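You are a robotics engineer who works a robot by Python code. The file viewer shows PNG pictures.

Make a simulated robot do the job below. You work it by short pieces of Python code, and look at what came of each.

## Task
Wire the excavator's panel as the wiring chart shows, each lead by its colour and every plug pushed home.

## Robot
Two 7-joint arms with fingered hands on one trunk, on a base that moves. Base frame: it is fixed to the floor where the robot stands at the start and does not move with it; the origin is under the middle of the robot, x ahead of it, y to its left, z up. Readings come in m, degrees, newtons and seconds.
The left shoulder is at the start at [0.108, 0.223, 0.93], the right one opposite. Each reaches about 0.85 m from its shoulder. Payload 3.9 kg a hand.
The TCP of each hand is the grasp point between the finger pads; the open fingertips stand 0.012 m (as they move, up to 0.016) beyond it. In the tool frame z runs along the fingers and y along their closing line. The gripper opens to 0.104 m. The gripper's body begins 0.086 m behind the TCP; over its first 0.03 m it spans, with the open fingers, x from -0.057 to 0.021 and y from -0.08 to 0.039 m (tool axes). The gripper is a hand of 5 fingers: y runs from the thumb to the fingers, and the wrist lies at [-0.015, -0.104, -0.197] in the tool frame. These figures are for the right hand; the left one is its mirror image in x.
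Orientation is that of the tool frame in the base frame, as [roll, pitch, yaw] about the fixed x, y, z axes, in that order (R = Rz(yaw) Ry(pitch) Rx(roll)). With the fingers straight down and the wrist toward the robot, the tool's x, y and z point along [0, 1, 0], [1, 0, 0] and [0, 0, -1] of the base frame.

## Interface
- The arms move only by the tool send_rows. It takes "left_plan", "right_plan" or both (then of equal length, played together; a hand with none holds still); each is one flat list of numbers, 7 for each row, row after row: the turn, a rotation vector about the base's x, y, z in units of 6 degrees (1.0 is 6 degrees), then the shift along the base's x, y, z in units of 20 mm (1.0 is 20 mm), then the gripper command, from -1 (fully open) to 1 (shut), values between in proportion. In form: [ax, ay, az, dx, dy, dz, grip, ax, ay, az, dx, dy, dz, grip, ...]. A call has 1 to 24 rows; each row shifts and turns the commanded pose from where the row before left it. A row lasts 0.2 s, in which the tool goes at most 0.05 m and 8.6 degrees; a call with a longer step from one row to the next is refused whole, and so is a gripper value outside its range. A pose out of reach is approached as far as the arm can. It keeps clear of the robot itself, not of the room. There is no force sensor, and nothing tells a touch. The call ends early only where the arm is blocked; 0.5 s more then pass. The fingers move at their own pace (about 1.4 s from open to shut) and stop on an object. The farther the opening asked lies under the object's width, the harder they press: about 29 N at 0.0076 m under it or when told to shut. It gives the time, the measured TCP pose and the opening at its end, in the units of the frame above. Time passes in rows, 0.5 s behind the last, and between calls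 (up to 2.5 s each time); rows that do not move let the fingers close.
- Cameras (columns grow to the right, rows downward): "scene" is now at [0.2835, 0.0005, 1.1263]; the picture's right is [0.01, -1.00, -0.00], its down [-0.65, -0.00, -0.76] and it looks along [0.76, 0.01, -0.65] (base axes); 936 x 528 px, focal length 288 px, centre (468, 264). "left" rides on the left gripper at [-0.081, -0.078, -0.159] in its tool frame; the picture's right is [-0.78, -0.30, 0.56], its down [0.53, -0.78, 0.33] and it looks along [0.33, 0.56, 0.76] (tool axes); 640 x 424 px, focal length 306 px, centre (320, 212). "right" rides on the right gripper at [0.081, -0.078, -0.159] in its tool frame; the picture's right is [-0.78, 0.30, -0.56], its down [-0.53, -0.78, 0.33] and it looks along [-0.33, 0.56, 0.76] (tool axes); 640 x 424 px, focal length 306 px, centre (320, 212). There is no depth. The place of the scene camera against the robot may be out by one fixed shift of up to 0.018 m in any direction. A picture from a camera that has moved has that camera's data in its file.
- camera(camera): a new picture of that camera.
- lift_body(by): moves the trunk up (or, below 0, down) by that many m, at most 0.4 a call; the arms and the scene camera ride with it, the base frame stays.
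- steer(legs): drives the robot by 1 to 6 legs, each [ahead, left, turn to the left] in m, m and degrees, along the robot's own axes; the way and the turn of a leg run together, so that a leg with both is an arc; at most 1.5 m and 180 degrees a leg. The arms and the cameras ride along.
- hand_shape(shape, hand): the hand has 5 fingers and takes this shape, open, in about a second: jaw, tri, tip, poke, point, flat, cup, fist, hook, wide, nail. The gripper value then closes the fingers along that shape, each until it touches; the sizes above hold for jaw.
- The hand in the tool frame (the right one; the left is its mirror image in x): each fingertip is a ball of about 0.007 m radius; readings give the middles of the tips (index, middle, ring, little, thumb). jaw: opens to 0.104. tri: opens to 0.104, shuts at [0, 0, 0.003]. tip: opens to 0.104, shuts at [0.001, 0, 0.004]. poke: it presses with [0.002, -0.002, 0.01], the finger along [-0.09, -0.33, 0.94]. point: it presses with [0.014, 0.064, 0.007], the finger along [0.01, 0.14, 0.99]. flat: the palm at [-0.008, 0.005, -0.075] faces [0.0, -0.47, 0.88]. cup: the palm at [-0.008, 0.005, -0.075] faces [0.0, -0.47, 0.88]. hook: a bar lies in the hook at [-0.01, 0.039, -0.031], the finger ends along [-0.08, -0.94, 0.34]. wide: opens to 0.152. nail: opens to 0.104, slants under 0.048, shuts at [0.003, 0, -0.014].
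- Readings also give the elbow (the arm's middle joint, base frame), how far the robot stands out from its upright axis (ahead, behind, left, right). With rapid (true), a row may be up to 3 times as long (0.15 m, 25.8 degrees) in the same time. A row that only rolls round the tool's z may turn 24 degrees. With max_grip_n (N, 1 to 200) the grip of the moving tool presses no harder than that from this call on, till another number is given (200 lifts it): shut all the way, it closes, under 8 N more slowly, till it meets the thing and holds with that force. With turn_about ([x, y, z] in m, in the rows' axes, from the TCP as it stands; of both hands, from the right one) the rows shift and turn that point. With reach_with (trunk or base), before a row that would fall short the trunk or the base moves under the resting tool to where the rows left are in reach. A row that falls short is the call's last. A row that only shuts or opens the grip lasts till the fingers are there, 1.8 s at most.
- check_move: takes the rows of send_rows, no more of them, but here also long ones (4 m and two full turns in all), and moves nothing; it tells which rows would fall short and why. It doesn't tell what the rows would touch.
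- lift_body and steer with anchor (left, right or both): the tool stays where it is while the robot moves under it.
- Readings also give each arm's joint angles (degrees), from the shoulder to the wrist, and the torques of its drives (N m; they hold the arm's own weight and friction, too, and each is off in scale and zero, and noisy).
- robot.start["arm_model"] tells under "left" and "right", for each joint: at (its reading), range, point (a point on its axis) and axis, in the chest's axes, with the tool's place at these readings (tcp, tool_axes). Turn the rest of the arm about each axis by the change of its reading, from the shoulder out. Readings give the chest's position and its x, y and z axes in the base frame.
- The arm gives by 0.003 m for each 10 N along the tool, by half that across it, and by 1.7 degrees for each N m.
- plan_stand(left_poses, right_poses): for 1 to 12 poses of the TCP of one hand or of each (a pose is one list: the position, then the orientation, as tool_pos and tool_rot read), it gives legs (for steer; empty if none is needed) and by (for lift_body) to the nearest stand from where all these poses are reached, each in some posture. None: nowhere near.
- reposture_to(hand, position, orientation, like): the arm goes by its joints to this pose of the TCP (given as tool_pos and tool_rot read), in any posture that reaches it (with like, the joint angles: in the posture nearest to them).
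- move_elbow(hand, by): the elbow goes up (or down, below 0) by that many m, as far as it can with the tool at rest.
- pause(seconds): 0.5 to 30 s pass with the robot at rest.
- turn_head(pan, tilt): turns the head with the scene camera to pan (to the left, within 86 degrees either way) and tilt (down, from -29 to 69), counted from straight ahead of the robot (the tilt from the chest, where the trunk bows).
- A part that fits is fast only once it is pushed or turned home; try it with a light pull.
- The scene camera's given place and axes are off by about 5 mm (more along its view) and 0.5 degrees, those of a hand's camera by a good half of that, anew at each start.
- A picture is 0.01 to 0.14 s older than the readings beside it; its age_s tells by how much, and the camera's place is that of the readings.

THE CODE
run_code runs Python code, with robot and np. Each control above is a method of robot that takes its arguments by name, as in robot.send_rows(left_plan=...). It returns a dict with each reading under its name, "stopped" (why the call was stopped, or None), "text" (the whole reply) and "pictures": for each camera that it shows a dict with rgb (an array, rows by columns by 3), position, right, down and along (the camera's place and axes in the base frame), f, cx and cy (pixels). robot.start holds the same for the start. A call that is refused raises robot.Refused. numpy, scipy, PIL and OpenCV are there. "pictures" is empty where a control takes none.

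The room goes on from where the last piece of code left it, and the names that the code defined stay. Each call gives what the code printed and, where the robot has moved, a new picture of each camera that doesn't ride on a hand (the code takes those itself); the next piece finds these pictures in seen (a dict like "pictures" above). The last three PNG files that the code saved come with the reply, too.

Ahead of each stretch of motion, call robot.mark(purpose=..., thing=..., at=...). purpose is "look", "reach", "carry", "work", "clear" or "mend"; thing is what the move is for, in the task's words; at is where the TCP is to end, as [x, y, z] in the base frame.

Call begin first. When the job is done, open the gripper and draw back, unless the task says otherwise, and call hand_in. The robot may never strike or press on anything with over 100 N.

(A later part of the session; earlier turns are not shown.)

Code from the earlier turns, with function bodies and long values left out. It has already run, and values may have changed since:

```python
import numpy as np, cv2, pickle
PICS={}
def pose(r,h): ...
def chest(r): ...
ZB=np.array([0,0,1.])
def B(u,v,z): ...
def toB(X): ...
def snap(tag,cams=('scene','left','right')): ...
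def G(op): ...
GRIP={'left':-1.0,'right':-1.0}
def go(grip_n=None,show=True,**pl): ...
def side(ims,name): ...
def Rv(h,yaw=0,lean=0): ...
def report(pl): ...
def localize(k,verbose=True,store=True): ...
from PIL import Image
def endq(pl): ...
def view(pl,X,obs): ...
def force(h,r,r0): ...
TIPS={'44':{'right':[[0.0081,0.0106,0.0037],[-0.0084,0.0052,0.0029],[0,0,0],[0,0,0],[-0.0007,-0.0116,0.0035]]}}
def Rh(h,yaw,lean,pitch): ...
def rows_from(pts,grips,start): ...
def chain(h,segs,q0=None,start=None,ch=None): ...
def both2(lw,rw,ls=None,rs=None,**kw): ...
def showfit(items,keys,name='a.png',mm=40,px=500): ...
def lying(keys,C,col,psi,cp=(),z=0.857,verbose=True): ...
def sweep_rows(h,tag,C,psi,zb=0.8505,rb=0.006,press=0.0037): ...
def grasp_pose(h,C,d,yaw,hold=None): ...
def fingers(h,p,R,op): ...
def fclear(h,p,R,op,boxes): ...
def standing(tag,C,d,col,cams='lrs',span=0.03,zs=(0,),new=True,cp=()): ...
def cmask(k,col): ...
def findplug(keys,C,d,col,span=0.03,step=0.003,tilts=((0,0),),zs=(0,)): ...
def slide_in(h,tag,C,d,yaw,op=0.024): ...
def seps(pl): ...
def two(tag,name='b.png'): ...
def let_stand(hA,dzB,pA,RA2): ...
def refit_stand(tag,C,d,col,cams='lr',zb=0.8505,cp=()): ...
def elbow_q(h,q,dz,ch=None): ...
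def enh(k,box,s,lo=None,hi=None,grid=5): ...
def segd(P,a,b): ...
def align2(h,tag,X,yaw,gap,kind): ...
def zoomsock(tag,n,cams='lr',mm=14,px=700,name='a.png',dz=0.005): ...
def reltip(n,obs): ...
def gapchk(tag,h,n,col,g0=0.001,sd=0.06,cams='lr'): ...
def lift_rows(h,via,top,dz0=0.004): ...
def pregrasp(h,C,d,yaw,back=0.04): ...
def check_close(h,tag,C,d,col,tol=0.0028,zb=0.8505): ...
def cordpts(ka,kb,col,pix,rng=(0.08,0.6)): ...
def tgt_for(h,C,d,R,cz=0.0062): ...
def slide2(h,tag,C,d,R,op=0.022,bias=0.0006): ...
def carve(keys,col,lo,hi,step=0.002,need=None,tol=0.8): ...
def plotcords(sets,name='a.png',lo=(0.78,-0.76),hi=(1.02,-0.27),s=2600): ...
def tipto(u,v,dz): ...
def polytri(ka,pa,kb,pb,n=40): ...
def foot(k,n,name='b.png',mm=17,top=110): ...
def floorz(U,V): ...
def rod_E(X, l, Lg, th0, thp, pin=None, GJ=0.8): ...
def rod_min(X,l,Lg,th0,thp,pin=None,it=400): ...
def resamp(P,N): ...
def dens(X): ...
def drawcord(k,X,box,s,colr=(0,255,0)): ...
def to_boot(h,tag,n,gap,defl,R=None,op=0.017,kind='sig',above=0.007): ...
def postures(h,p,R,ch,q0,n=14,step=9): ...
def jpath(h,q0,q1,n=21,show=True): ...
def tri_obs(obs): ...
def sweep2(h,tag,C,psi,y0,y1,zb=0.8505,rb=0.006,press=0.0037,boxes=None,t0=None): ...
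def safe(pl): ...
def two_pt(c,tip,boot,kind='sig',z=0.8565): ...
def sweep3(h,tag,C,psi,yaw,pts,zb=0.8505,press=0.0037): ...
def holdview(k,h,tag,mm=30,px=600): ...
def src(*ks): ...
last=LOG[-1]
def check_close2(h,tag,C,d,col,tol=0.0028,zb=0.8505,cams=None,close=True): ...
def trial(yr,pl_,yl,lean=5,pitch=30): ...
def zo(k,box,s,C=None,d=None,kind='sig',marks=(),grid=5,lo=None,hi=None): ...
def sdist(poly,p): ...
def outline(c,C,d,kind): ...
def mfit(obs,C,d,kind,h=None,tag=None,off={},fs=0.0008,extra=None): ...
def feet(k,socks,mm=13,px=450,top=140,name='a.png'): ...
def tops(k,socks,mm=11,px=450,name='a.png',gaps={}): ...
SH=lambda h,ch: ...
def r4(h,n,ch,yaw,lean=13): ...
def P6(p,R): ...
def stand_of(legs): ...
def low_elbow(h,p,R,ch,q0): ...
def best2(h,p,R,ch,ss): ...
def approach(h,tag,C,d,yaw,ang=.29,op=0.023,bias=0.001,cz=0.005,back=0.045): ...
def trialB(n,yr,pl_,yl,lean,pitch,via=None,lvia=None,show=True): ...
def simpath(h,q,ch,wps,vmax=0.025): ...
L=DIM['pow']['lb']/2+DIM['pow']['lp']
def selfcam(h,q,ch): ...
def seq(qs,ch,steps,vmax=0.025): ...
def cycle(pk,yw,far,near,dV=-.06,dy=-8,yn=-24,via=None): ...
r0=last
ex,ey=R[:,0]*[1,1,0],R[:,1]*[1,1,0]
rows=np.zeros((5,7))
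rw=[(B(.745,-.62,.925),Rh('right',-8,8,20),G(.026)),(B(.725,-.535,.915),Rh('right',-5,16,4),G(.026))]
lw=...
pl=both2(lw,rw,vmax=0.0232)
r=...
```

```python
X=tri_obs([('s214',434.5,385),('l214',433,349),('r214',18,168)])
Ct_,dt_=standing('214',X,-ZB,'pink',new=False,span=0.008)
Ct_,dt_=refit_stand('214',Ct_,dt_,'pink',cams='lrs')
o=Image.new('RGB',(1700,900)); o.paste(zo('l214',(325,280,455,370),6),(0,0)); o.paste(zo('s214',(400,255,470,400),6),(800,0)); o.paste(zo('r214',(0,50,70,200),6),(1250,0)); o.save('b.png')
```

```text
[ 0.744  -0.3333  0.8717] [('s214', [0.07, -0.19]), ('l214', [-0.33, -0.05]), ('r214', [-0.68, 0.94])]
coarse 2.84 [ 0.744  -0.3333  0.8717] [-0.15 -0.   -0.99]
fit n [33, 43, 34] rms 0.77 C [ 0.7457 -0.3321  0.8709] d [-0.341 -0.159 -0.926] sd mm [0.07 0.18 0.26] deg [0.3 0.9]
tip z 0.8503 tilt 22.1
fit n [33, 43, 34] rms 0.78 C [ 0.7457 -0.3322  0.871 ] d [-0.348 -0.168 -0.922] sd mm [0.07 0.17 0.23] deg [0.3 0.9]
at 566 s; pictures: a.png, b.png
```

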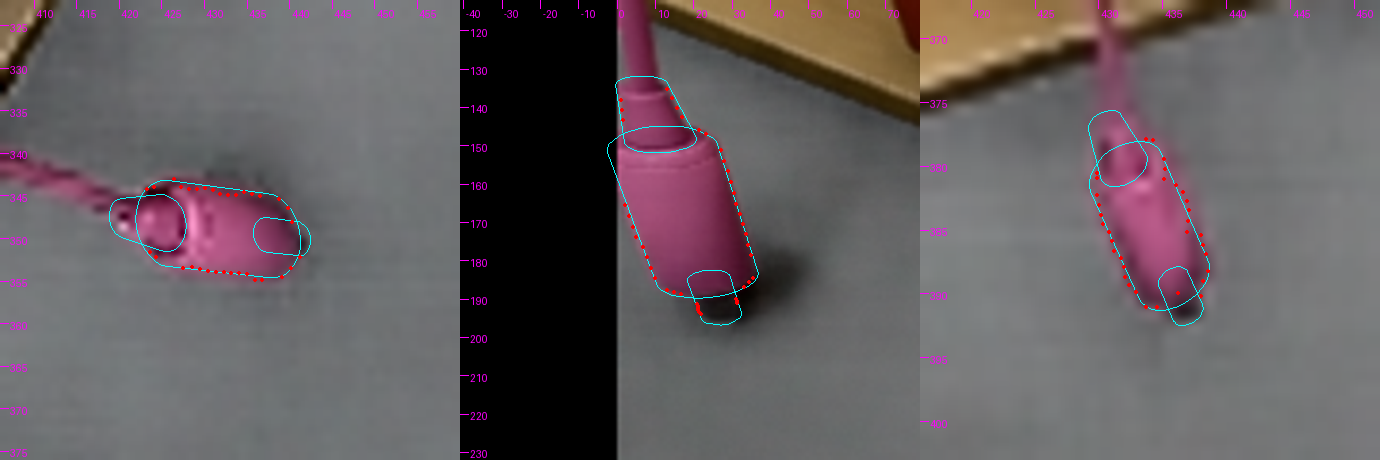

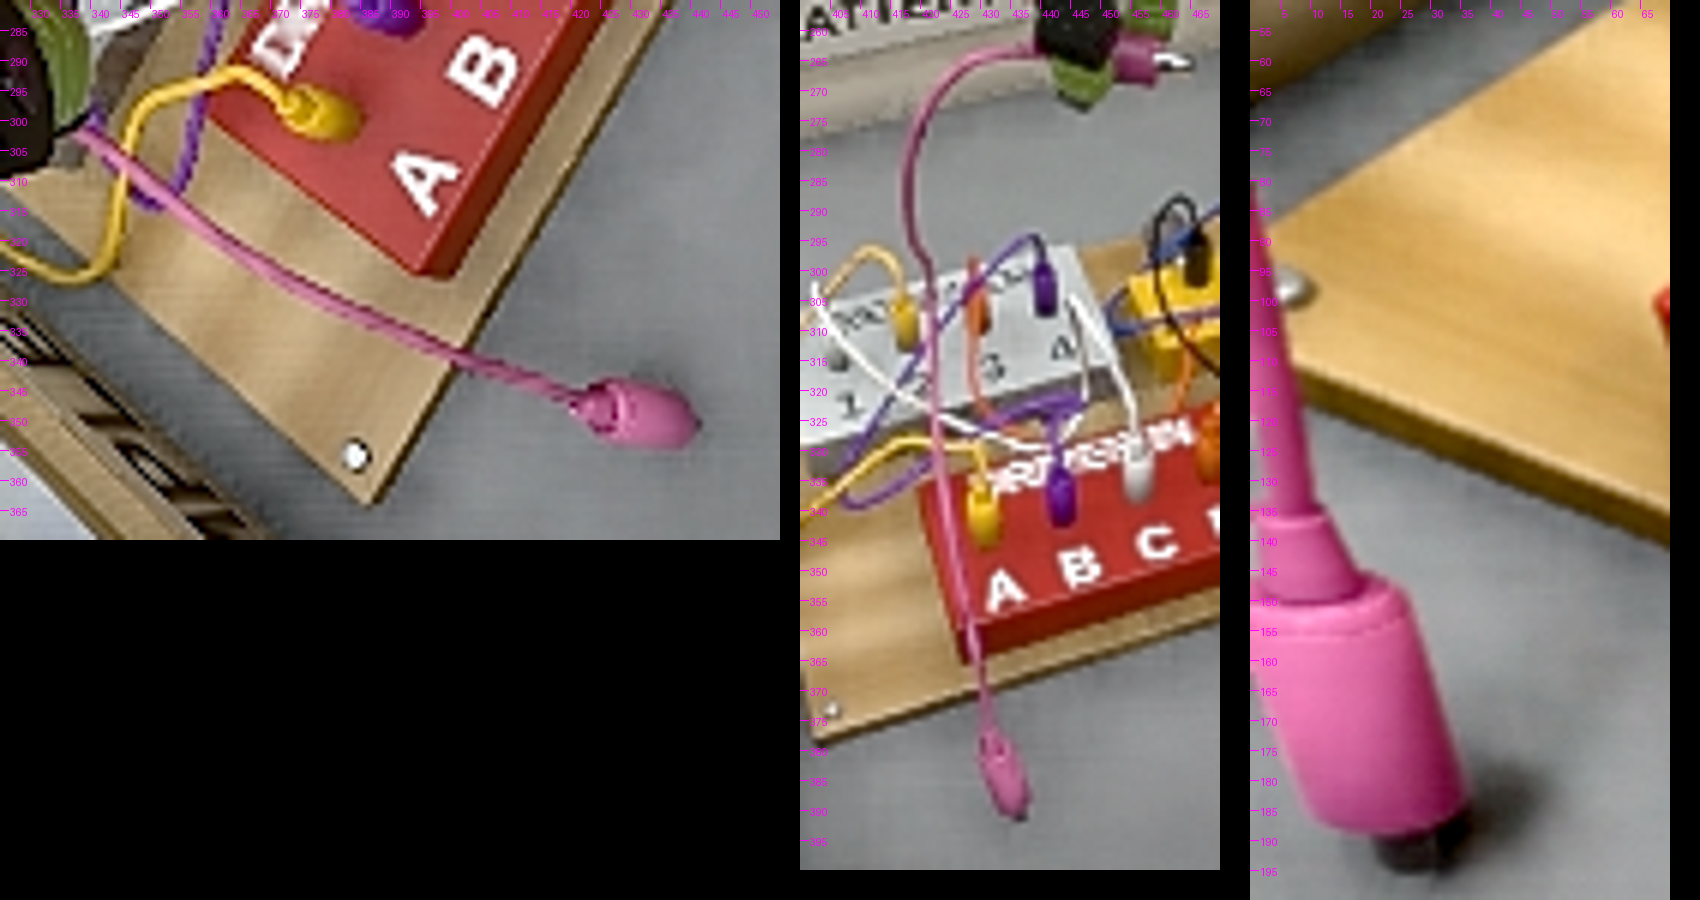

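```python
polytri('l214',[(420,347),(400,339),(380,331),(365,322),(350,311.5),(340,303)],'s214',[(430.5,377),(429,366),(427,355),(424.5,340),(422.5,325),(422,310),(421,300),(419,295),(418,287),(419,279),(422,271),(428,265),(438,263)])
print(toB(Ct_+dt_*L).round(4))
for yaw in (-10,10,30):
    rows,tg,Rg=approach('right','214',Ct_,dt_,yaw,ang=.25,cz=.007)
```

```text
(420, 347) [[0.7549, -0.3284, 0.0054]]
(400, 339) [[0.7689, -0.33, 0.0535]]
(380, 331) [[0.7819, -0.331, 0.0941]]
(365, 322) [[0.7954, -0.333, 0.1149]]
(350, 311.5) [[0.8089, -0.3365, 0.1358]]
(340, 303) [[0.8197, -0.3397, 0.1473]]
[ 0.7379 -0.3359  0.8505]
in-hand dir [-0.25 -0.08  0.97]
right 13 q [ 34.   2. -52.  94.  10. -98.  52.] elbow end [ 0.47 -0.52  1.  ] minV -0.683 minZ 0.988 wrist [ 0.69 -0.33  1.09] err 0.0 margin 16.0
[(0.018, 'r:pIA', 12, 'mcp'), (0.025, 'r:pIB', 9, 'mcp'), (0.029, 'r:panel', 12, 'mcp'), (0.034, 'r:pIC', 7, 'mcp')]
target [ 0.7474 -0.3311  0.8778] z axis [-0.22  0.06 -0.97]
in-hand dir [-0.25 -0.08  0.97]
right 13 q [ 38.   7. -51.  92.  29. -89.  35.] elbow end [ 0.48 -0.56  1.01] minV -0.684 minZ 1.004 wrist [ 0.71 -0.38  1.09] err 0.0 margin 26.0
[(0.009, 'r:pIA', 9, 'mcp'), (0.009, 'r:pIB', 8, 'mcp'), (0.017, 'r:pIC', 8, 'mcp2'), (0.023, 'r:pID', 4, 'fing')]
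target [ 0.7476 -0.3314  0.8777] z axis [-0.31  0.09 -0.95]
in-hand dir [-0.25 -0.08  0.97]
right 13 q [ 42.   9. -51.  84.  49. -83.  13.] elbow end [ 0.5  -0.57  1.03] minV -0.686 minZ 1.012 wrist [ 0.75 -0.41  1.09] err 0.0 margin 31.0
[(-0.009, 'r:pIB', 8, 'mcp2'), (-0.008, 'r:pIA', 8, 'mcp'), (-0.004, 'r:pIC', 7, 'mcp2'), (0.007, 'r:pID', 6, 'little')]
target [ 0.7477 -0.3316  0.8775] z axis [-0.4   0.09 -0.91]
at 566 s; pictures: none, as the robot has not moved
```

```python
pL,RL=pose(last,'left')
lw=[(pL+B(-.03,.014,.0065),RL,1),(pL+B(-.062,.012,.005),RL,1)]
rw=[(B(.728,-.425,.897),Rh('right',-2,14,4),G(.026))]
pl=both2(lw,rw,vmax=0.016); view(pl,Ct_,'right')
if safe(pl):
    robot.mark(purpose='reach',thing='pink lead, second plug',at=[float(x) for x in Ct_+ZB*.007])
    r=go(**pl); print(r['left_fingertips'])
    snap('215'); TIPS['215']={hh:last[hh+'_fingertips'] for hh in('left','right')}
    for c in 'slr': localize(c+'215')
    Ct_,dt_=standing('215',B(.738,-.334,.872),-ZB,'pink',new=False,span=0.012)
    Ct_,dt_=refit_stand('215',Ct_,dt_,'pink',cams='lrs')
    o=Image.new('RGB',(1280,424))
    o.paste(Image.fromarray(PICS['l215']['rgb']),(0,0)); o.paste(Image.fromarray(PICS['r215']['rgb']),(640,0)); o.save('b.png')
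```

```text
left 8 q [100.  20. -72. 118.  71. -98.  77.] elbow end [ 0.72 -0.04  1.32] minV -0.037 minZ 1.31 wrist [ 0.61 -0.31  1.4 ] err 0.0 margin 17.0
right 8 q [ 19.  25. -38. 116.  20. -71.  39.] elbow end [ 0.36 -0.63  0.98] minV -0.687 minZ 0.979 wrist [ 0.61 -0.48  1.08] err 0.0 margin 28.0
[(0.048, 'r:pIC', 7, 'fing'), (0.048, 'r:pID', 7, 'fing'), (0.049, 'r:pOA', 3, 'fing'), (0.052, 'r:pOC', 0, 'fing'), (0.06, 'r:pIB', 7, 'fing')]
right cam sees at [186. 209.] dist 0.224 elev 59.0 az 25 [(0.049, 'r:wrist'), (0.057, 'r:flange'), (0.058, 'r:thenar')]
head [(0.032, 'r:cam'), (0.071, 'l:wrist'), (0.075, 'r:tips')]
safe
t 568.7 stopped None base [0.3949, -0.1463, 2.2] chest [0.369, -0.148, 1.2612]
  left [0.7733, -0.1491, 1.2023] [-179.8, 0.1, 74.7] open 0.0068 q [99.4, 20.0, -71.6, 117.8, 71.3, -98.0, 76.5] elbow [0.7048, 0.183, 1.3193]
  right [0.8222, -0.188, 0.8968] [175.7, -13.9, 106.7] open 0.0259 q [18.7, 24.8, -38.2, 115.5, 20.4, -70.8, 38.2] elbow [0.5337, -0.4889, 0.9813]
[[-0.0095, 0.0104, 0.0042], [0.0092, 0.0093, 0.0041], [0.0244, -0.0036, -0.066], [0.0362, -0.0066, -0.07], [0.0025, -0.0149, 0.0031]]
s215 10 marks rms 0.12 pn [-0.  -0.1  0.1] [-0.01 -0.01  0.01]
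l215 8 marks rms 0.19 pn [-0.1 -0.5  0.2] [ 0.02 -0.01  0.07]
r215 2 marks rms 0.08 pn [-0.2 -0.3  0.2] [-0.04 -0.02 -0.05]
coarse 2.82 [ 0.74  -0.33   0.872] [ 0.29  0.   -0.96]
fit n [28, 37, 35] rms 1.01 C [ 0.7388 -0.3317  0.8711] d [-0.004 -0.235 -0.972] sd mm [0.22 0.22 0.57] deg [0.3 0.7]
tip z 0.8495 tilt 13.6
fit n [29, 36, 35] rms 0.99 C [ 0.7384 -0.3319  0.8721] d [ 0.    -0.234 -0.972] sd mm [0.16 0.17 0.38] deg [0.3 0.7]
at 569 s; pictures: scene, a.png, b.png
```

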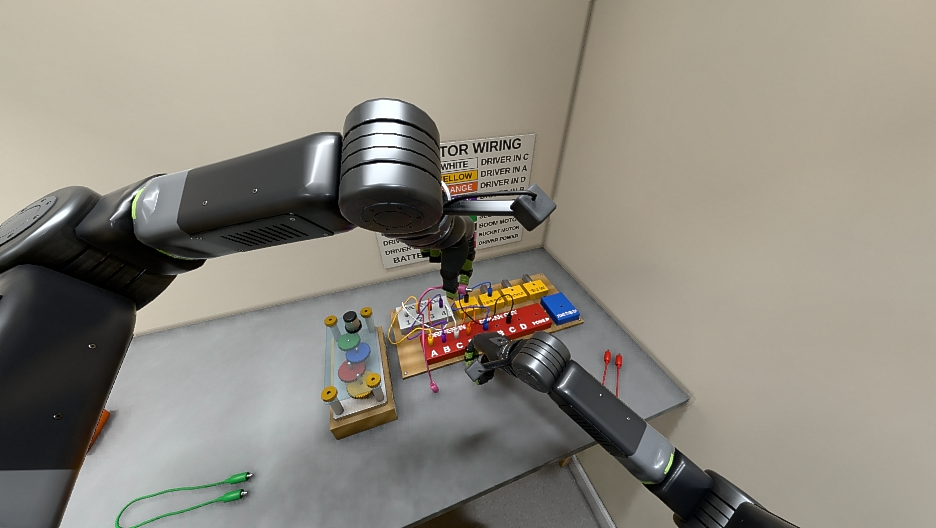

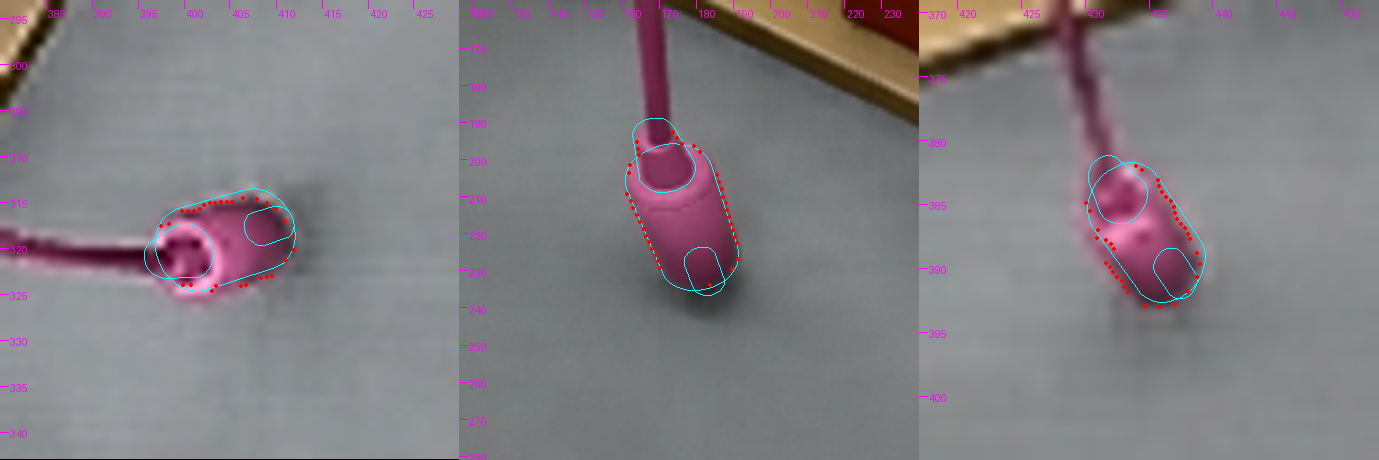

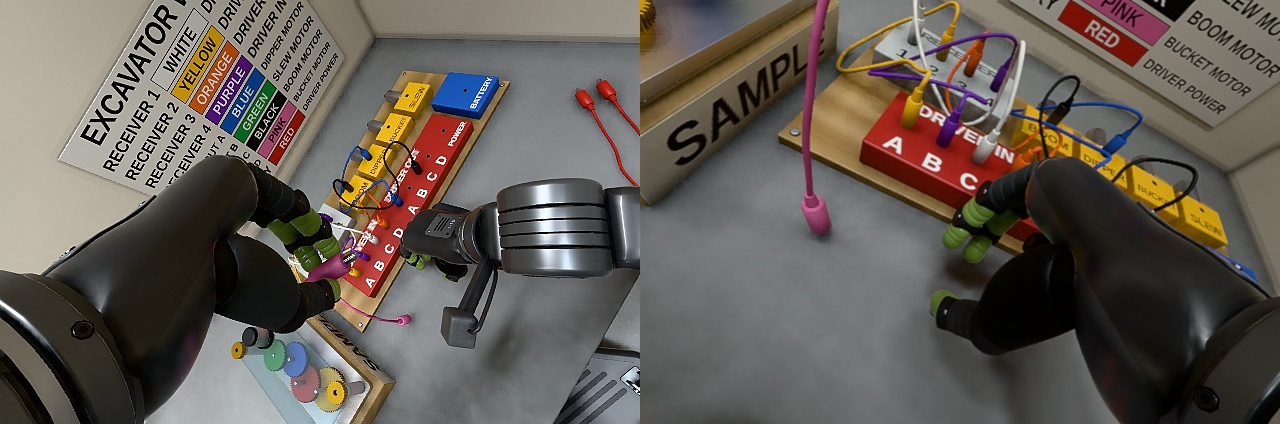

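```python
o=Image.new('RGB',(1700,900)); o.paste(zo('l215',(325,280,425,350),7),(0,0)); o.paste(zo('s215',(405,280,465,400),7),(720,0)); o.paste(zo('r215',(130,0,230,220),4),(1200,0)); o.save('b.png')
polytri('r215',[(170,180),(168,150),(168,110),(171,70),(176,35),(183,2)],'l215',[(396,321),(385,321),(375,319.5),(365,315.5),(355,309.5),(345,303),(339,298)])
polytri('r215',[(170,180),(168,150),(168,110),(171,70),(176,35),(183,2)],'s215',[(431,381),(429,373),(427,365),(424,350),(422,335),(419,320),(418,310),(420,300)])
```

```text
(170, 180) []
(168, 150) [[0.7748, -0.3055, -0.0034]]
(168, 110) [[0.7611, -0.3137, 0.0471]]
(171, 70) [[0.7579, -0.3172, 0.0751]]
(176, 35) [[0.7557, -0.3205, 0.0942]]
(183, 2) [[0.7565, -0.3226, 0.1076]]
(170, 180) [[0.7414, -0.3257, 0.0167]]
(168, 150) [[0.742, -0.3245, 0.0411]]
(168, 110) [[0.7443, -0.3234, 0.0654]]
(171, 70) [[0.7472, -0.3232, 0.0844]]
(176, 35) [[0.751, -0.3231, 0.0976]]
(183, 2) [[0.7551, -0.3233, 0.1085]]
at 569 s; pictures: b.png
```

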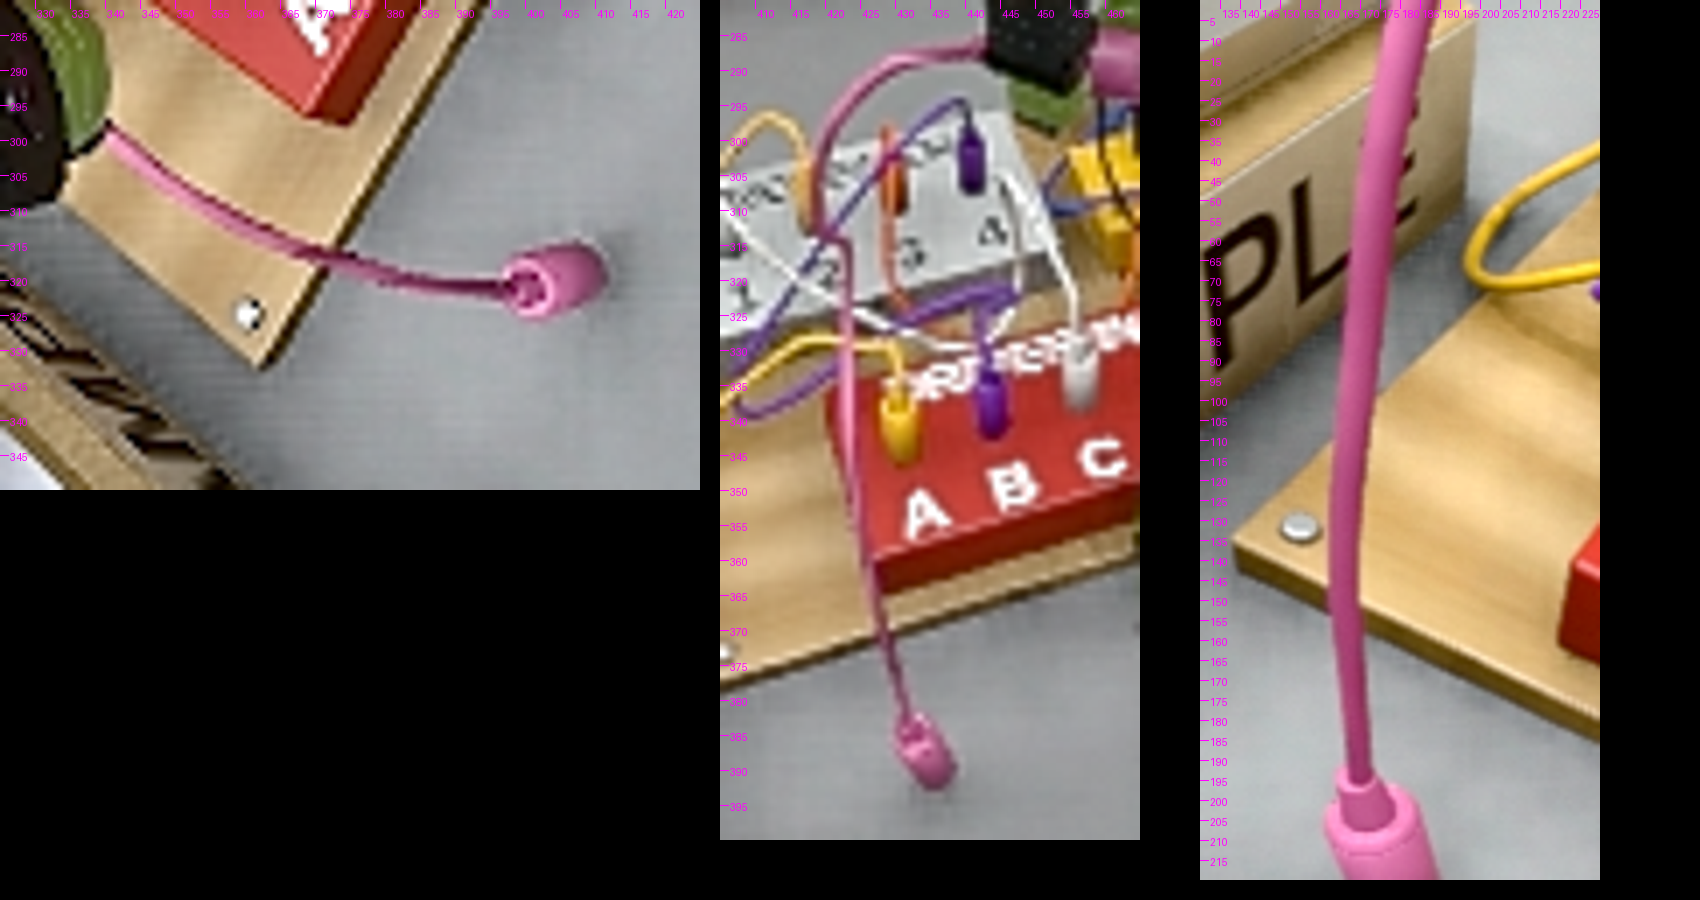

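```python
cord=np.array([B(.7414,-.3257,.9033),B(.742,-.3245,.9277),B(.7443,-.3234,.952),B(.7472,-.3232,.971),B(.751,-.3231,.9842),B(.7551,-.3233,.995)])
for yaw,ang in ((-10,.33),(-20,.33),(-25,.36),(-35,.33)):
    rows,tg,Rg=approach('right','215',Ct_,dt_,yaw,ang=ang,cz=.007); print(((cord-tg)@Rg*1000).round().tolist()); print()
```

```text
in-hand dir [-0.33 -0.08  0.94]
right 8 q [ 19.   7. -51. 109.  -9. -81.  49.] elbow end [ 0.39 -0.53  0.96] minV -0.614 minZ 0.956 wrist [ 0.61 -0.34  1.06] err 0.0 margin 28.0
[(0.043, 'r:pIA', 6, 'fing'), (0.047, 'r:pIB', 3, 'fing'), (0.048, 'r:pIC', 0, 'fing'), (0.051, 'r:pID', 0, 'fing')]
target [ 0.7376 -0.3307  0.8791] z axis [ 0.13  0.08 -0.99]
[[8.0, 6.0, -23.0], [12.0, 9.0, -47.0], [15.0, 14.0, -71.0], [18.0, 19.0, -89.0], [20.0, 24.0, -101.0], [21.0, 30.0, -112.0]]

in-hand dir [-0.33 -0.08  0.94]
right 8 q [ 16.   4. -52. 108. -19. -84.  56.] elbow end [ 0.38 -0.51  0.95] minV -0.611 minZ 0.949 wrist [ 0.6  -0.32  1.06] err 0.0 margin 27.0
[(0.046, 'r:pIA', 7, 'fing'), (0.051, 'r:pIC', 0, 'fing'), (0.053, 'r:pIB', 5, 'fing'), (0.053, 'r:pID', 0, 'fing')]
target [ 0.7375 -0.3306  0.879 ] z axis [ 0.18  0.06 -0.98]
[[8.0, 6.0, -23.0], [12.0, 10.0, -47.0], [17.0, 16.0, -70.0], [20.0, 21.0, -88.0], [23.0, 27.0, -100.0], [25.0, 32.0, -110.0]]

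in-hand dir [-0.36 -0.08  0.93]
right 8 q [ 14.   2. -51. 108. -24. -83.  60.] elbow end [ 0.37 -0.5   0.95] minV -0.611 minZ 0.945 wrist [ 0.59 -0.32  1.05] err 0.0 margin 25.0
[(0.048, 'r:pIA', 7, 'fing'), (0.053, 'r:pIC', 0, 'fing'), (0.054, 'r:pIB', 6, 'fing'), (0.054, 'r:pID', 0, 'fing')]
target [ 0.7374 -0.3306  0.879 ] z axis [ 0.22  0.07 -0.97]
[[9.0, 6.0, -22.0], [14.0, 10.0, -46.0], [20.0, 16.0, -69.0], [24.0, 22.0, -87.0], [27.0, 28.0, -99.0], [30.0, 33.0, -109.0]]

in-hand dir [-0.33 -0.08  0.94]
right 10 q [ 13.  -2. -53. 104. -34. -88.  67.] elbow end [ 0.38 -0.47  0.95] minV -0.615 minZ 0.941 wrist [ 0.59 -0.29  1.05] err 0.0 margin 21.0
[(0.042, 'r:gear', 9, 'cam'), (0.052, 'r:pIA', 9, 'fing'), (0.054, 'r:pIC', 0, 'fing'), (0.055, 'r:pID', 0, 'fing')]
target [ 0.7374 -0.3303  0.879 ] z axis [ 0.25  0.   -0.97]
[[9.0, 6.0, -23.0], [14.0, 11.0, -46.0], [19.0, 17.0, -69.0], [23.0, 24.0, -87.0], [27.0, 29.0, -99.0], [31.0, 35.0, -108.0]]
at 569 s; pictures: none, as the robot has not moved
```

```python
rows,tg,Rg=approach('right','215',Ct_,dt_,-22,ang=.37,cz=.007)
pl=dict(right=rows)
if safe(pl):
    robot.mark(purpose='reach',thing='pink lead, second plug',at=[float(x) for x in tg])
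    r=go(**pl)
    ok,Cc,dc=check_close2('right','216',Ct_,dt_,'pink',cams='r',close=True); print(ok)
```

```text
in-hand dir [-0.37 -0.08  0.93]
right 8 q [ 15.   4. -51. 109. -20. -82.  58.] elbow end [ 0.38 -0.51  0.95] minV -0.611 minZ 0.946 wrist [ 0.59 -0.33  1.05] err 0.0 margin 26.0
[(0.047, 'r:pIA', 7, 'fing'), (0.052, 'r:pIC', 0, 'fing'), (0.053, 'r:pIB', 5, 'fing'), (0.054, 'r:pID', 0, 'fing')]
target [ 0.7374 -0.3307  0.879 ] z axis [ 0.2   0.09 -0.97]
safe
t 570.8 stopped None base [0.3949, -0.1463, 2.2] chest [0.3689, -0.1481, 1.2608]
  right [0.8008, -0.0937, 0.8798] [170.7, -9.0, 88.9] open 0.0259 q [16.8, 5.5, -53.3, 108.8, -18.4, -83.0, 60.6] elbow [0.5195, -0.3788, 0.9507]
fit n [26] rms 1.35 C [ 0.7334 -0.3269  0.8764] d [-0.188 -0.118 -0.975] sd mm [0.75 0.35 1.15] deg [4.6 2.8]
at the fingertips [ 0.3 -3.5] centre z 0.0036 [-0.32 -0.29  0.9 ]
t 572.8 stopped None base [0.3949, -0.1463, 2.2] chest [0.3689, -0.1481, 1.2608]
  right [0.8012, -0.0942, 0.8793] [170.6, -8.9, 89.0] open 0.0057 q [16.8, 5.6, -53.2, 108.7, -18.4, -82.8, 60.6] elbow [0.5195, -0.3788, 0.9507]
[[0.0092, 0.0067, 0.0037], [-0.0091, 0.0109, 0.004], [0.0006, -0.0098, 0.0027]]
True
at 573 s; pictures: scene, a.png
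```

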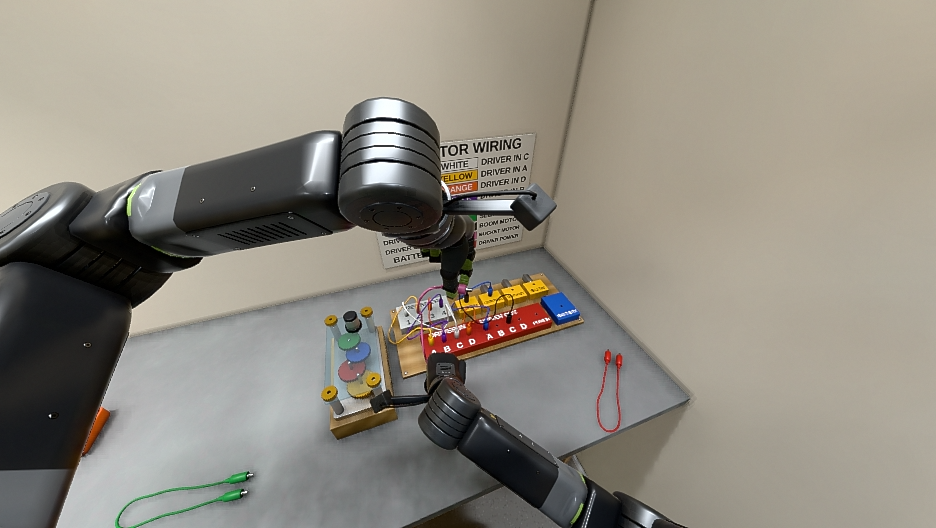

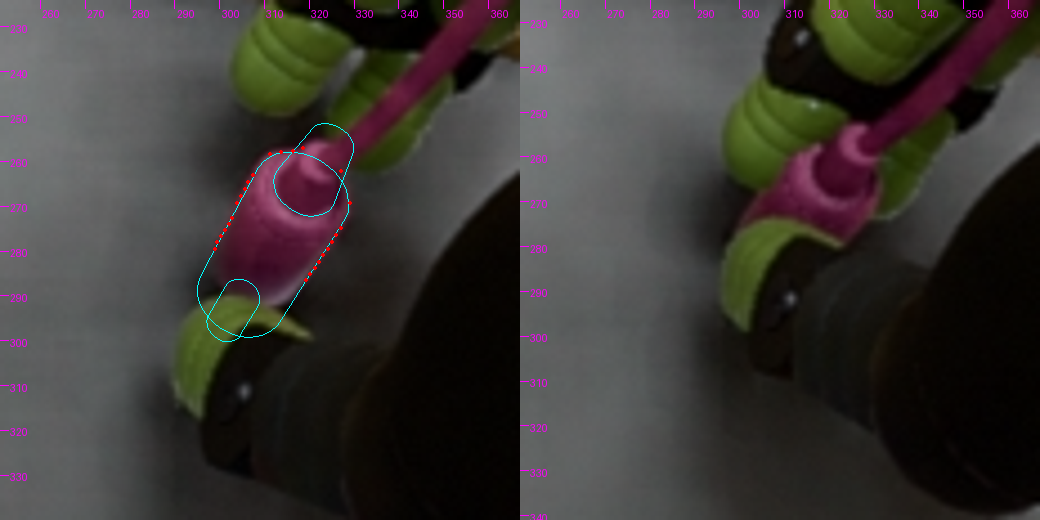

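```python
pR,RR=pose(last,'right'); print(toB(pR).round(3))
lw=[(B(.705,-.355,1.11),Rv('left',-34,0),1),(B(.70,-.366,.98),Rv('left',-30,0),1),(B(.697,-.385,.877),Rv('left',-26,0),1)]
rw=[(pR+B(0,-.012,.012),RR,1),(B(.738,-.465,.905),Rh('right',-12,12,8),1),(B(.738,-.535,.99),Rh('right',-8,13,10),1),(B(.714,-.532,1.09),Rh('right',-8,13,12),1)]
pl=both2(lw,rw,vmax=0.019); safe(pl); seps(pl)
qe=endq(pl); seq(qe,chest(last),[('rel',[(B(.694,-.385,.895),Rv('left',-26,0))],[(B(.718,-.524,1.144),Rh('right',-8,13,12))])])
```

```text
[ 0.736 -0.329  0.879]
left 20 q [  66.   18. -101.  110.   25.  -81.   92.] elbow end [ 0.7  -0.04  1.13] minV -0.043 minZ 1.129 wrist [ 0.61 -0.33  1.07] err 0.0 margin 18.0
right 20 q [ 35.  42. -23. 132.  42. -87.  46.] elbow end [ 0.38 -0.72  1.07] minV -0.723 minZ 0.952 wrist [ 0.56 -0.57  1.25] err 0.0 margin 12.0
[(0.018, 'arms', 6, ('tips', 'cam')), (0.042, 'r:pOA', 7, 'fing'), (0.043, 'r:pID', 5, 'fing'), (0.044, 'r:pIC', 4, 'fing'), (0.046, 'r:pIB', 2, 'fing')]
safe
sep [0.31, 0.29, 0.27, 0.25, 0.24, 0.22, 0.21, 0.2, 0.19, 0.18, 0.17, 0.17, 0.17, 0.17, 0.18, 0.19, 0.2, 0.22, 0.25, 0.26]
zL [1.19, 1.18, 1.16, 1.14, 1.13, 1.11, 1.09, 1.07, 1.06, 1.04, 1.02, 1.0, 0.99, 0.97, 0.95, 0.94, 0.92, 0.9, 0.88, 0.88]
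zR [0.89, 0.89, 0.9, 0.9, 0.9, 0.9, 0.9, 0.9, 0.91, 0.92, 0.94, 0.96, 0.97, 0.99, 1.01, 1.02, 1.04, 1.06, 1.08, 1.09]
## rel 4 [('rwallR', 0.054), ('lpIC', 0.082), ('lpIB', 0.083)]
    left [68, 18, -100, 112, 27, -83, 92] mg 31 q6max -81 err 0.0 E [ 0.71 -0.04  1.14] minV -0.043 minZ 1.13 selfcam 0.071
    right [46, 39, -24, 130, 47, -95, 47] mg 12 q6max -88 err 0.0 E [ 0.43 -0.72  1.09] minV -0.723 minZ 1.07 selfcam 0.058
at 573 s; pictures: scene
```

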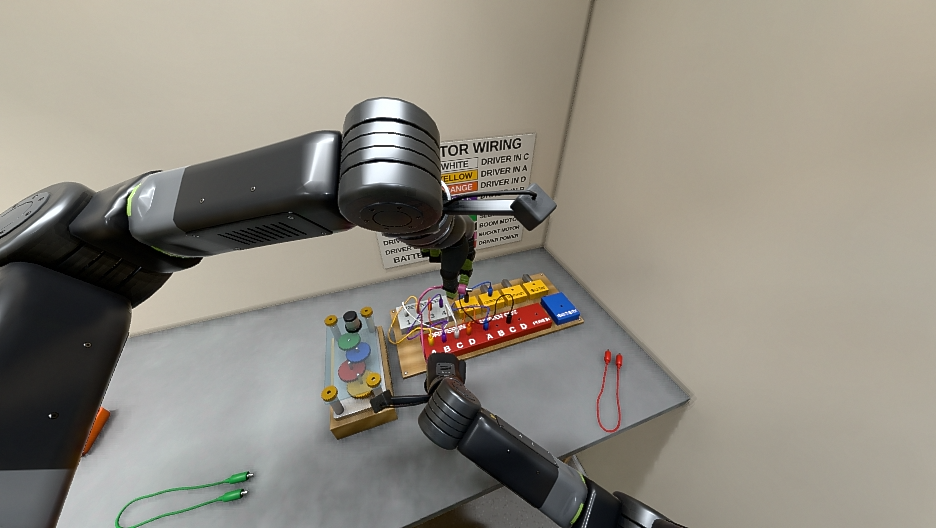

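```python
lw=[(B(.715,-.335,1.11),Rv('left',-34,0),1),(B(.705,-.355,.98),Rv('left',-30,0),1),(B(.697,-.385,.877),Rv('left',-26,0),1)]
rw=[(pR+B(0,-.014,.012),RR,1),(B(.736,-.475,.905),Rh('right',-12,12,8),1),(B(.733,-.548,.99),Rh('right',-8,13,10),1),(B(.714,-.532,1.09),Rh('right',-8,13,12),1)]
pl=both2(lw,rw,vmax=0.019); seps(pl)
if safe(pl):
    robot.mark(purpose='carry',thing='pink lead: lower the first plug to stand it upright',at=[float(x) for x in lw[-1][0]])
    r=go(**pl); print(r['left_fingertips'],r['right_fingertips'])
    snap('217'); TIPS['217']={hh:last[hh+'_fingertips'] for hh in('left','right')}
    for c in 'slr': localize(c+'217')
    o=Image.new('RGB',(1280,424))
    o.paste(Image.fromarray(PICS['l217']['rgb']),(0,0)); o.paste(Image.fromarray(PICS['r217']['rgb']),(640,0)); o.save('b.png')
    zo('s217',(380,270,560,450),5,grid=10).save('a.png')
```

```text
left 21 q [  65.   18. -100.  110.   24.  -81.   91.] elbow end [ 0.7  -0.04  1.12] minV -0.041 minZ 1.124 wrist [ 0.61 -0.33  1.07] err 0.0 margin 17.0
right 21 q [ 35.  43. -24. 132.  42. -86.  46.] elbow end [ 0.38 -0.73  1.07] minV -0.726 minZ 0.952 wrist [ 0.56 -0.57  1.25] err 0.0 margin 12.0
[(0.038, 'arms', 5, ('tips', 'cam')), (0.044, 'r:pID', 5, 'fing'), (0.044, 'r:pOA', 7, 'fing'), (0.045, 'r:pIC', 4, 'fing'), (0.046, 'r:pIB', 2, 'fing')]
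sep [0.31, 0.29, 0.27, 0.26, 0.25, 0.24, 0.23, 0.22, 0.22, 0.21, 0.2, 0.2, 0.19, 0.19, 0.19, 0.2, 0.2, 0.22, 0.23, 0.25, 0.26]
zL [1.19, 1.18, 1.16, 1.15, 1.13, 1.12, 1.1, 1.08, 1.07, 1.05, 1.03, 1.02, 1.0, 0.98, 0.97, 0.95, 0.93, 0.92, 0.9, 0.88, 0.88]
zR [0.89, 0.89, 0.9, 0.9, 0.9, 0.9, 0.9, 0.9, 0.91, 0.91, 0.93, 0.94, 0.96, 0.98, 0.99, 1.01, 1.03, 1.04, 1.06, 1.08, 1.09]
safe
t 578.3 stopped None base [0.3949, -0.1463, 2.2] chest [0.3683, -0.1494, 1.2575]
  left [0.7798, -0.1599, 0.8775] [179.6, -0.2, 81.0] open 0.0062 q [65.0, 18.1, -99.7, 110.9, 23.3, -81.8, 90.6] elbow [0.6812, 0.1677, 1.1232]
  right [0.8414, -0.2958, 1.0895] [168.0, -12.5, 102.0] open 0.0062 q [36.2, 42.7, -24.7, 131.9, 42.3, -86.7, 46.8] elbow [0.5814, -0.5804, 1.0713]
[[-0.0095, 0.0104, 0.0042], [0.0087, 0.01, 0.0039], [0.0244, -0.0036, -0.066], [0.0362, -0.0066, -0.07], [0.0025, -0.0149, 0.0031]] [[0.0077, 0.005, 0.0029], [-0.0094, 0.0124, 0.0046], [-0.0245, -0.0038, -0.0662], [-0.0374, -0.0047, -0.0708], [0.0005, -0.007, 0.002]]
s217 7 marks rms 0.08 pn [ 0.  0. -0.] [-0.   -0.01 -0.01]
l217 1 marks rms 0.01 pn [ 0.  -0.2  0.1] [-0.01 -0.01 -0.01]
r217 2 marks rms 0.1 pn [-0.3 -0.1 -0.9] [-0.02  0.1  -0.07]
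at 579 s; pictures: scene, b.png, a.png
```

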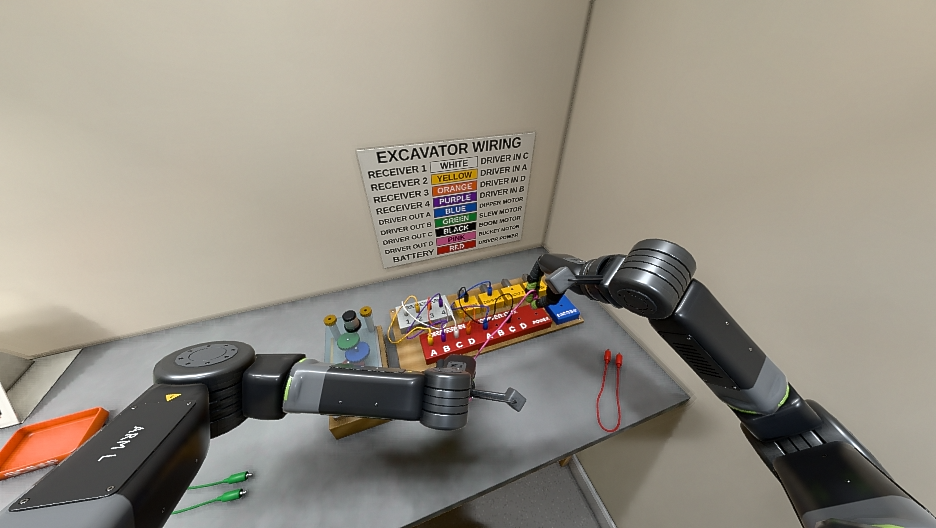

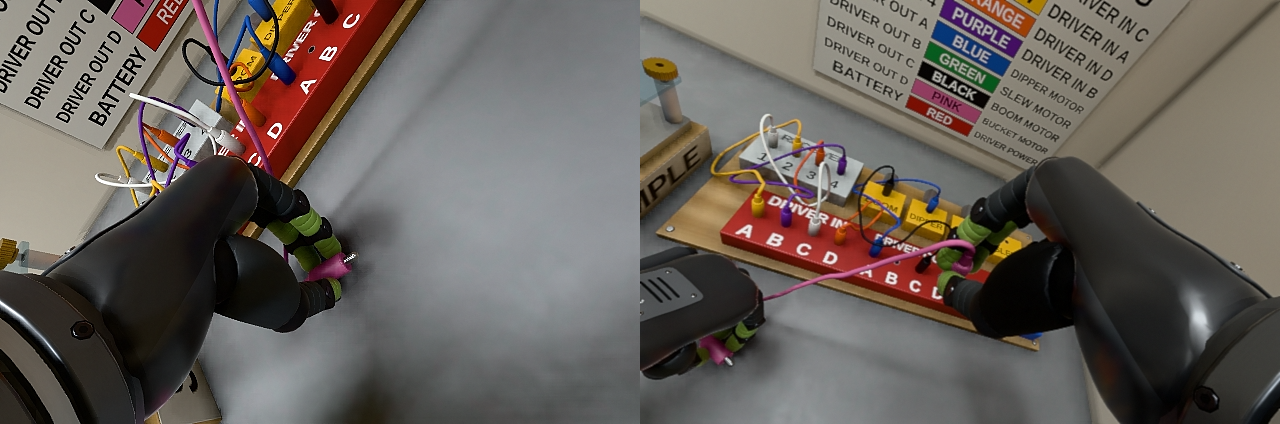

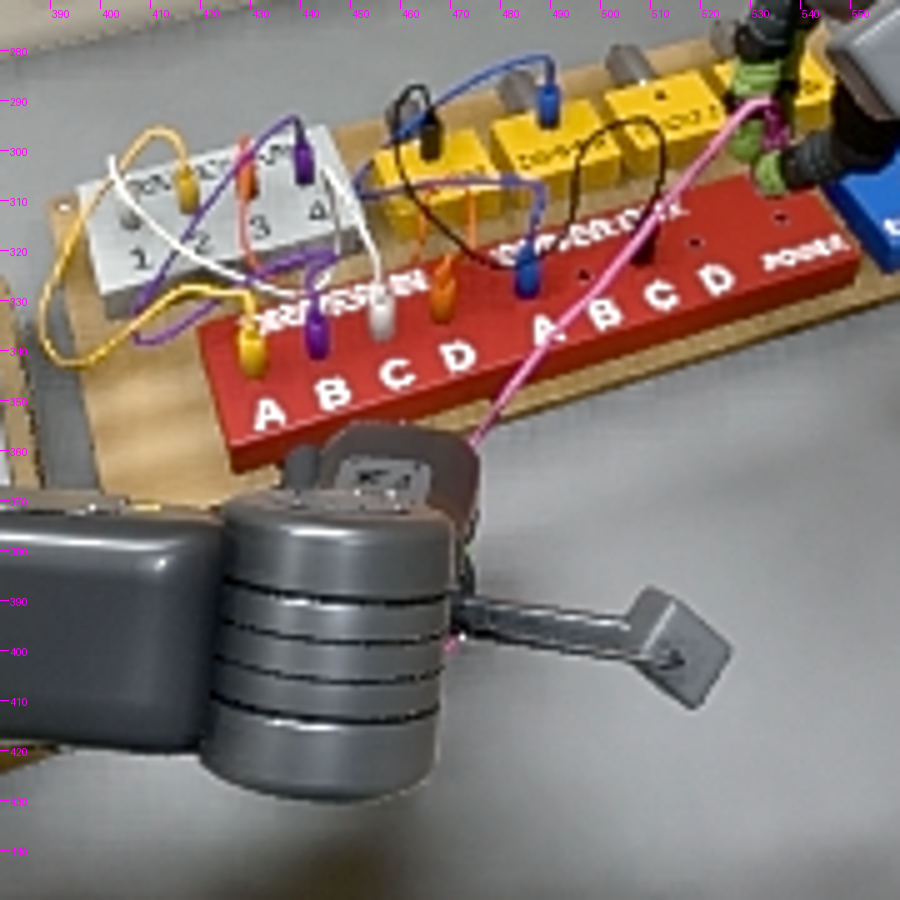

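```python
pL,RL=pose(last,'left'); pR,RR=pose(last,'right')
a=np.zeros((6,7)); b=np.zeros((6,7)); a[:,6]=G(.032); b[:,6]=1
wl=np.array([0,.2,.4,.3,.1,0]); wr=np.array([0,.05,.2,.3,.3,.15])
a[:,3:6]=np.outer(wl,B(-.004,0,.018))/.02; b[:,3:6]=np.outer(wr,B(.003,.008,.054))/.02
pl=dict(left=a,right=b); report(pl)
if safe(pl):
    r=go(**pl); print(r['right_fingertips'])
```

```text
left 6 q [ 66.  18. -98. 113.  25. -84.  91.] elbow end [ 0.7  -0.04  1.13] minV -0.043 minZ 1.12 wrist [ 0.6  -0.33  1.09] err 0.0 margin 31.0
right 6 q [ 47.  40. -25. 131.  47. -96.  49.] elbow end [ 0.43 -0.72  1.09] minV -0.728 minZ 1.069 wrist [ 0.57 -0.56  1.31] err 0.0 margin 12.0
safe
t 581.7 stopped None base [0.3949, -0.1463, 2.2] chest [0.3692, -0.1502, 1.2609]
  left [0.7765, -0.1607, 0.894] [179.6, -0.2, 81.1] open 0.0341 q [66.5, 18.1, -99.2, 112.9, 25.1, -83.7, 91.0] elbow [0.6846, 0.1696, 1.1313]
  right [0.8419, -0.2857, 1.1435] [167.9, -12.5, 101.9] open 0.0055 q [46.7, 39.6, -24.8, 131.2, 47.1, -95.5, 48.9] elbow [0.6228, -0.5646, 1.0959]
[[0.0077, 0.005, 0.0029], [-0.0099, 0.013, 0.0041], [-0.0245, -0.0038, -0.0662], [-0.0374, -0.0047, -0.0708], [0.0005, -0.007, 0.002]]
at 582 s; pictures: scene
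```

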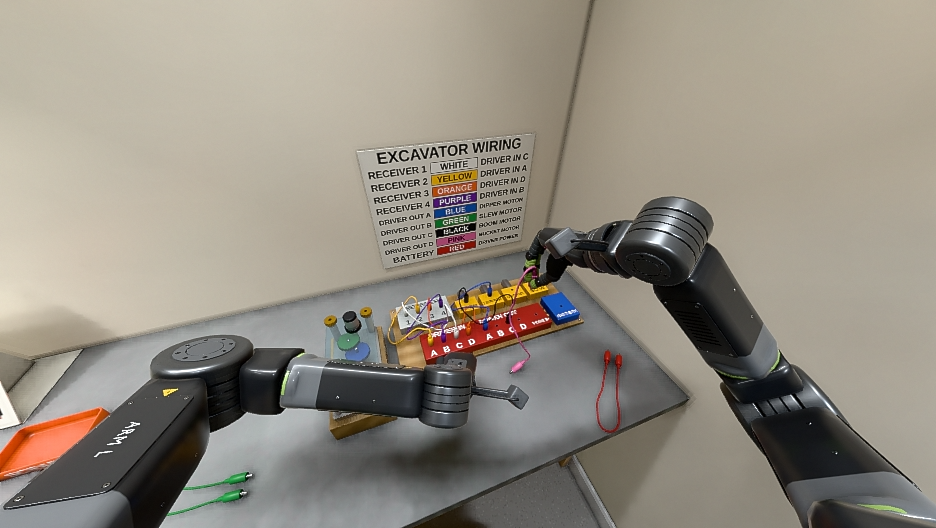

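```python
snap('218'); TIPS['218']={hh:last[hh+'_fingertips'] for hh in('left','right')}
for c in 'slr': localize(c+'218')
o=Image.new('RGB',(1280,424))
o.paste(Image.fromarray(PICS['l218']['rgb']),(0,0)); o.paste(Image.fromarray(PICS['r218']['rgb']),(640,0)); o.save('b.png')
zo('s218',(420,240,600,420),5,grid=10).save('a.png')
```

```text
s218 7 marks rms 0.15 pn [0.1 0.  0.1] [-0.01 -0.01 -0.01]
l218 1 marks rms 0.04 pn [-0.3 -0.3 -0.4] [-0.01  0.04 -0.02]
r218 4 marks rms 0.11 pn [ 0.1 -0.8 -0.1] [-0.04  0.03 -0.1 ]
at 582 s; pictures: b.png, a.png
```

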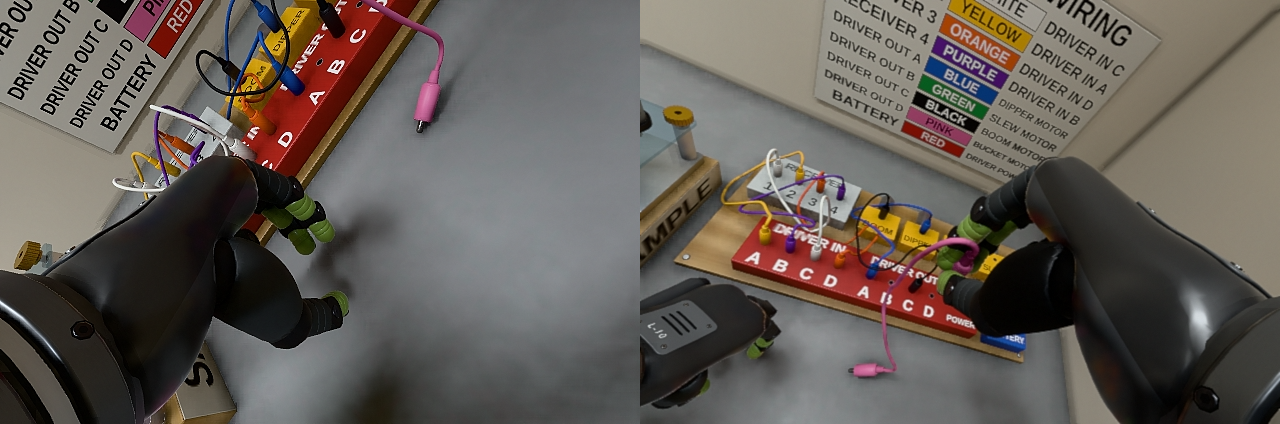

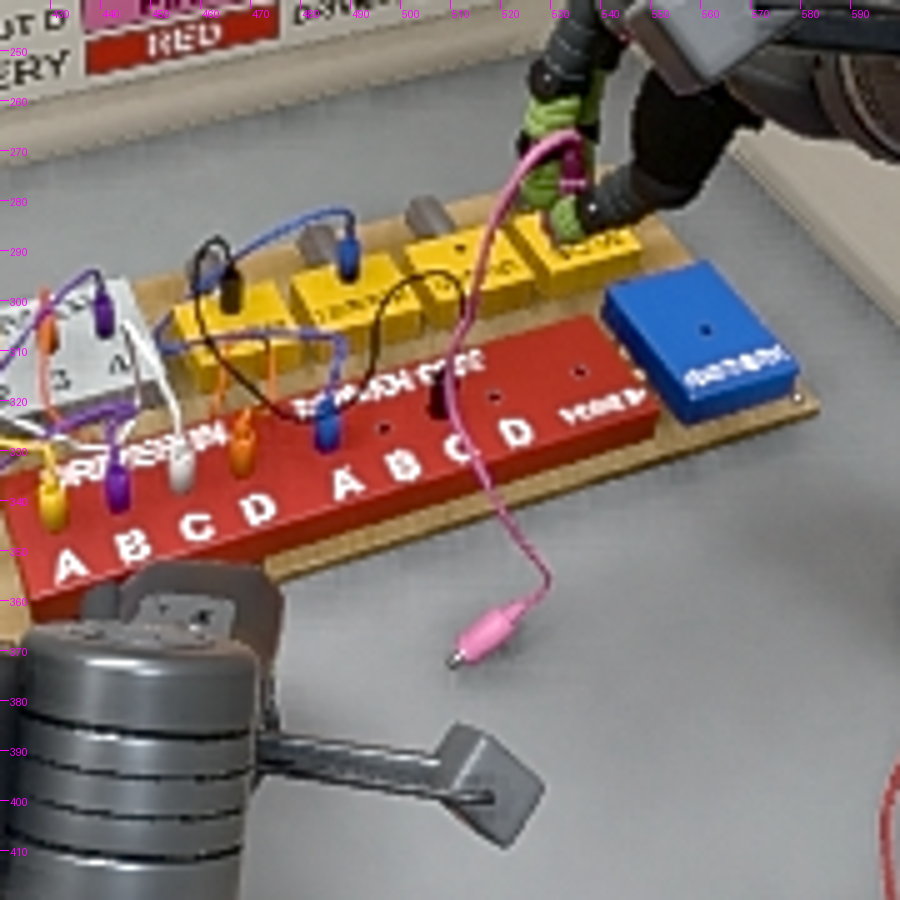

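```python
o=Image.new('RGB',(1700,1000)); o.paste(zo('r218',(200,210,370,390),5.4),(0,0)); o.paste(zo('l218',(350,0,470,150),6.4),(930,0)); o.save('a.png')
polytri('s218',[(535,267),(530,268),(524,273),(519,282),(516,292),(513,304),(510,313),(511,322),(516,334),(522,345),(528,353),(529,357),(525,361)],'r218',[(330,252),(331,245),(325,242),(310,243),(290,251),(270,264),(258,276),(249,290),(244,305),(245,330),(249,350),(254,366),(250,371),(238,370)])
Xt=tri_obs([('s218',510,372.5),('r218',209,371),('l218',419.5,131)]); Xb=tri_obs([('s218',525,361),('r218',243,370),('l218',435,73)])
```

```text
(535, 267) [[0.6652, -0.4822, 0.3374], [0.7102, -0.5165, 0.2933]]
(530, 268) []
(524, 273) []
(519, 282) [[0.7473, -0.5151, 0.2295]]
(516, 292) [[0.7303, -0.5004, 0.2241]]
(513, 304) [[0.7324, -0.4989, 0.1913]]
(510, 313) [[0.7446, -0.5028, 0.1518]]
(511, 322) [[0.7418, -0.5064, 0.1258]]
(516, 334) [[0.7356, -0.5189, 0.0884]]
(522, 345) [[0.7301, -0.5356, 0.0486]]
(528, 353) [[0.7093, -0.5395, 0.0449]]
(529, 357) []
(525, 361) []
[ 0.7195 -0.5086  0.8548] [('s218', [0.05, 0.26]), ('r218', [0.0, -0.27]), ('l218', [-0.15, -0.45])]
[ 0.7244 -0.5469  0.8736] [('s218', [-0.63, 0.32]), ('r218', [0.3, -0.33]), ('l218', [1.45, -1.82])]
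at 582 s; pictures: a.png
```

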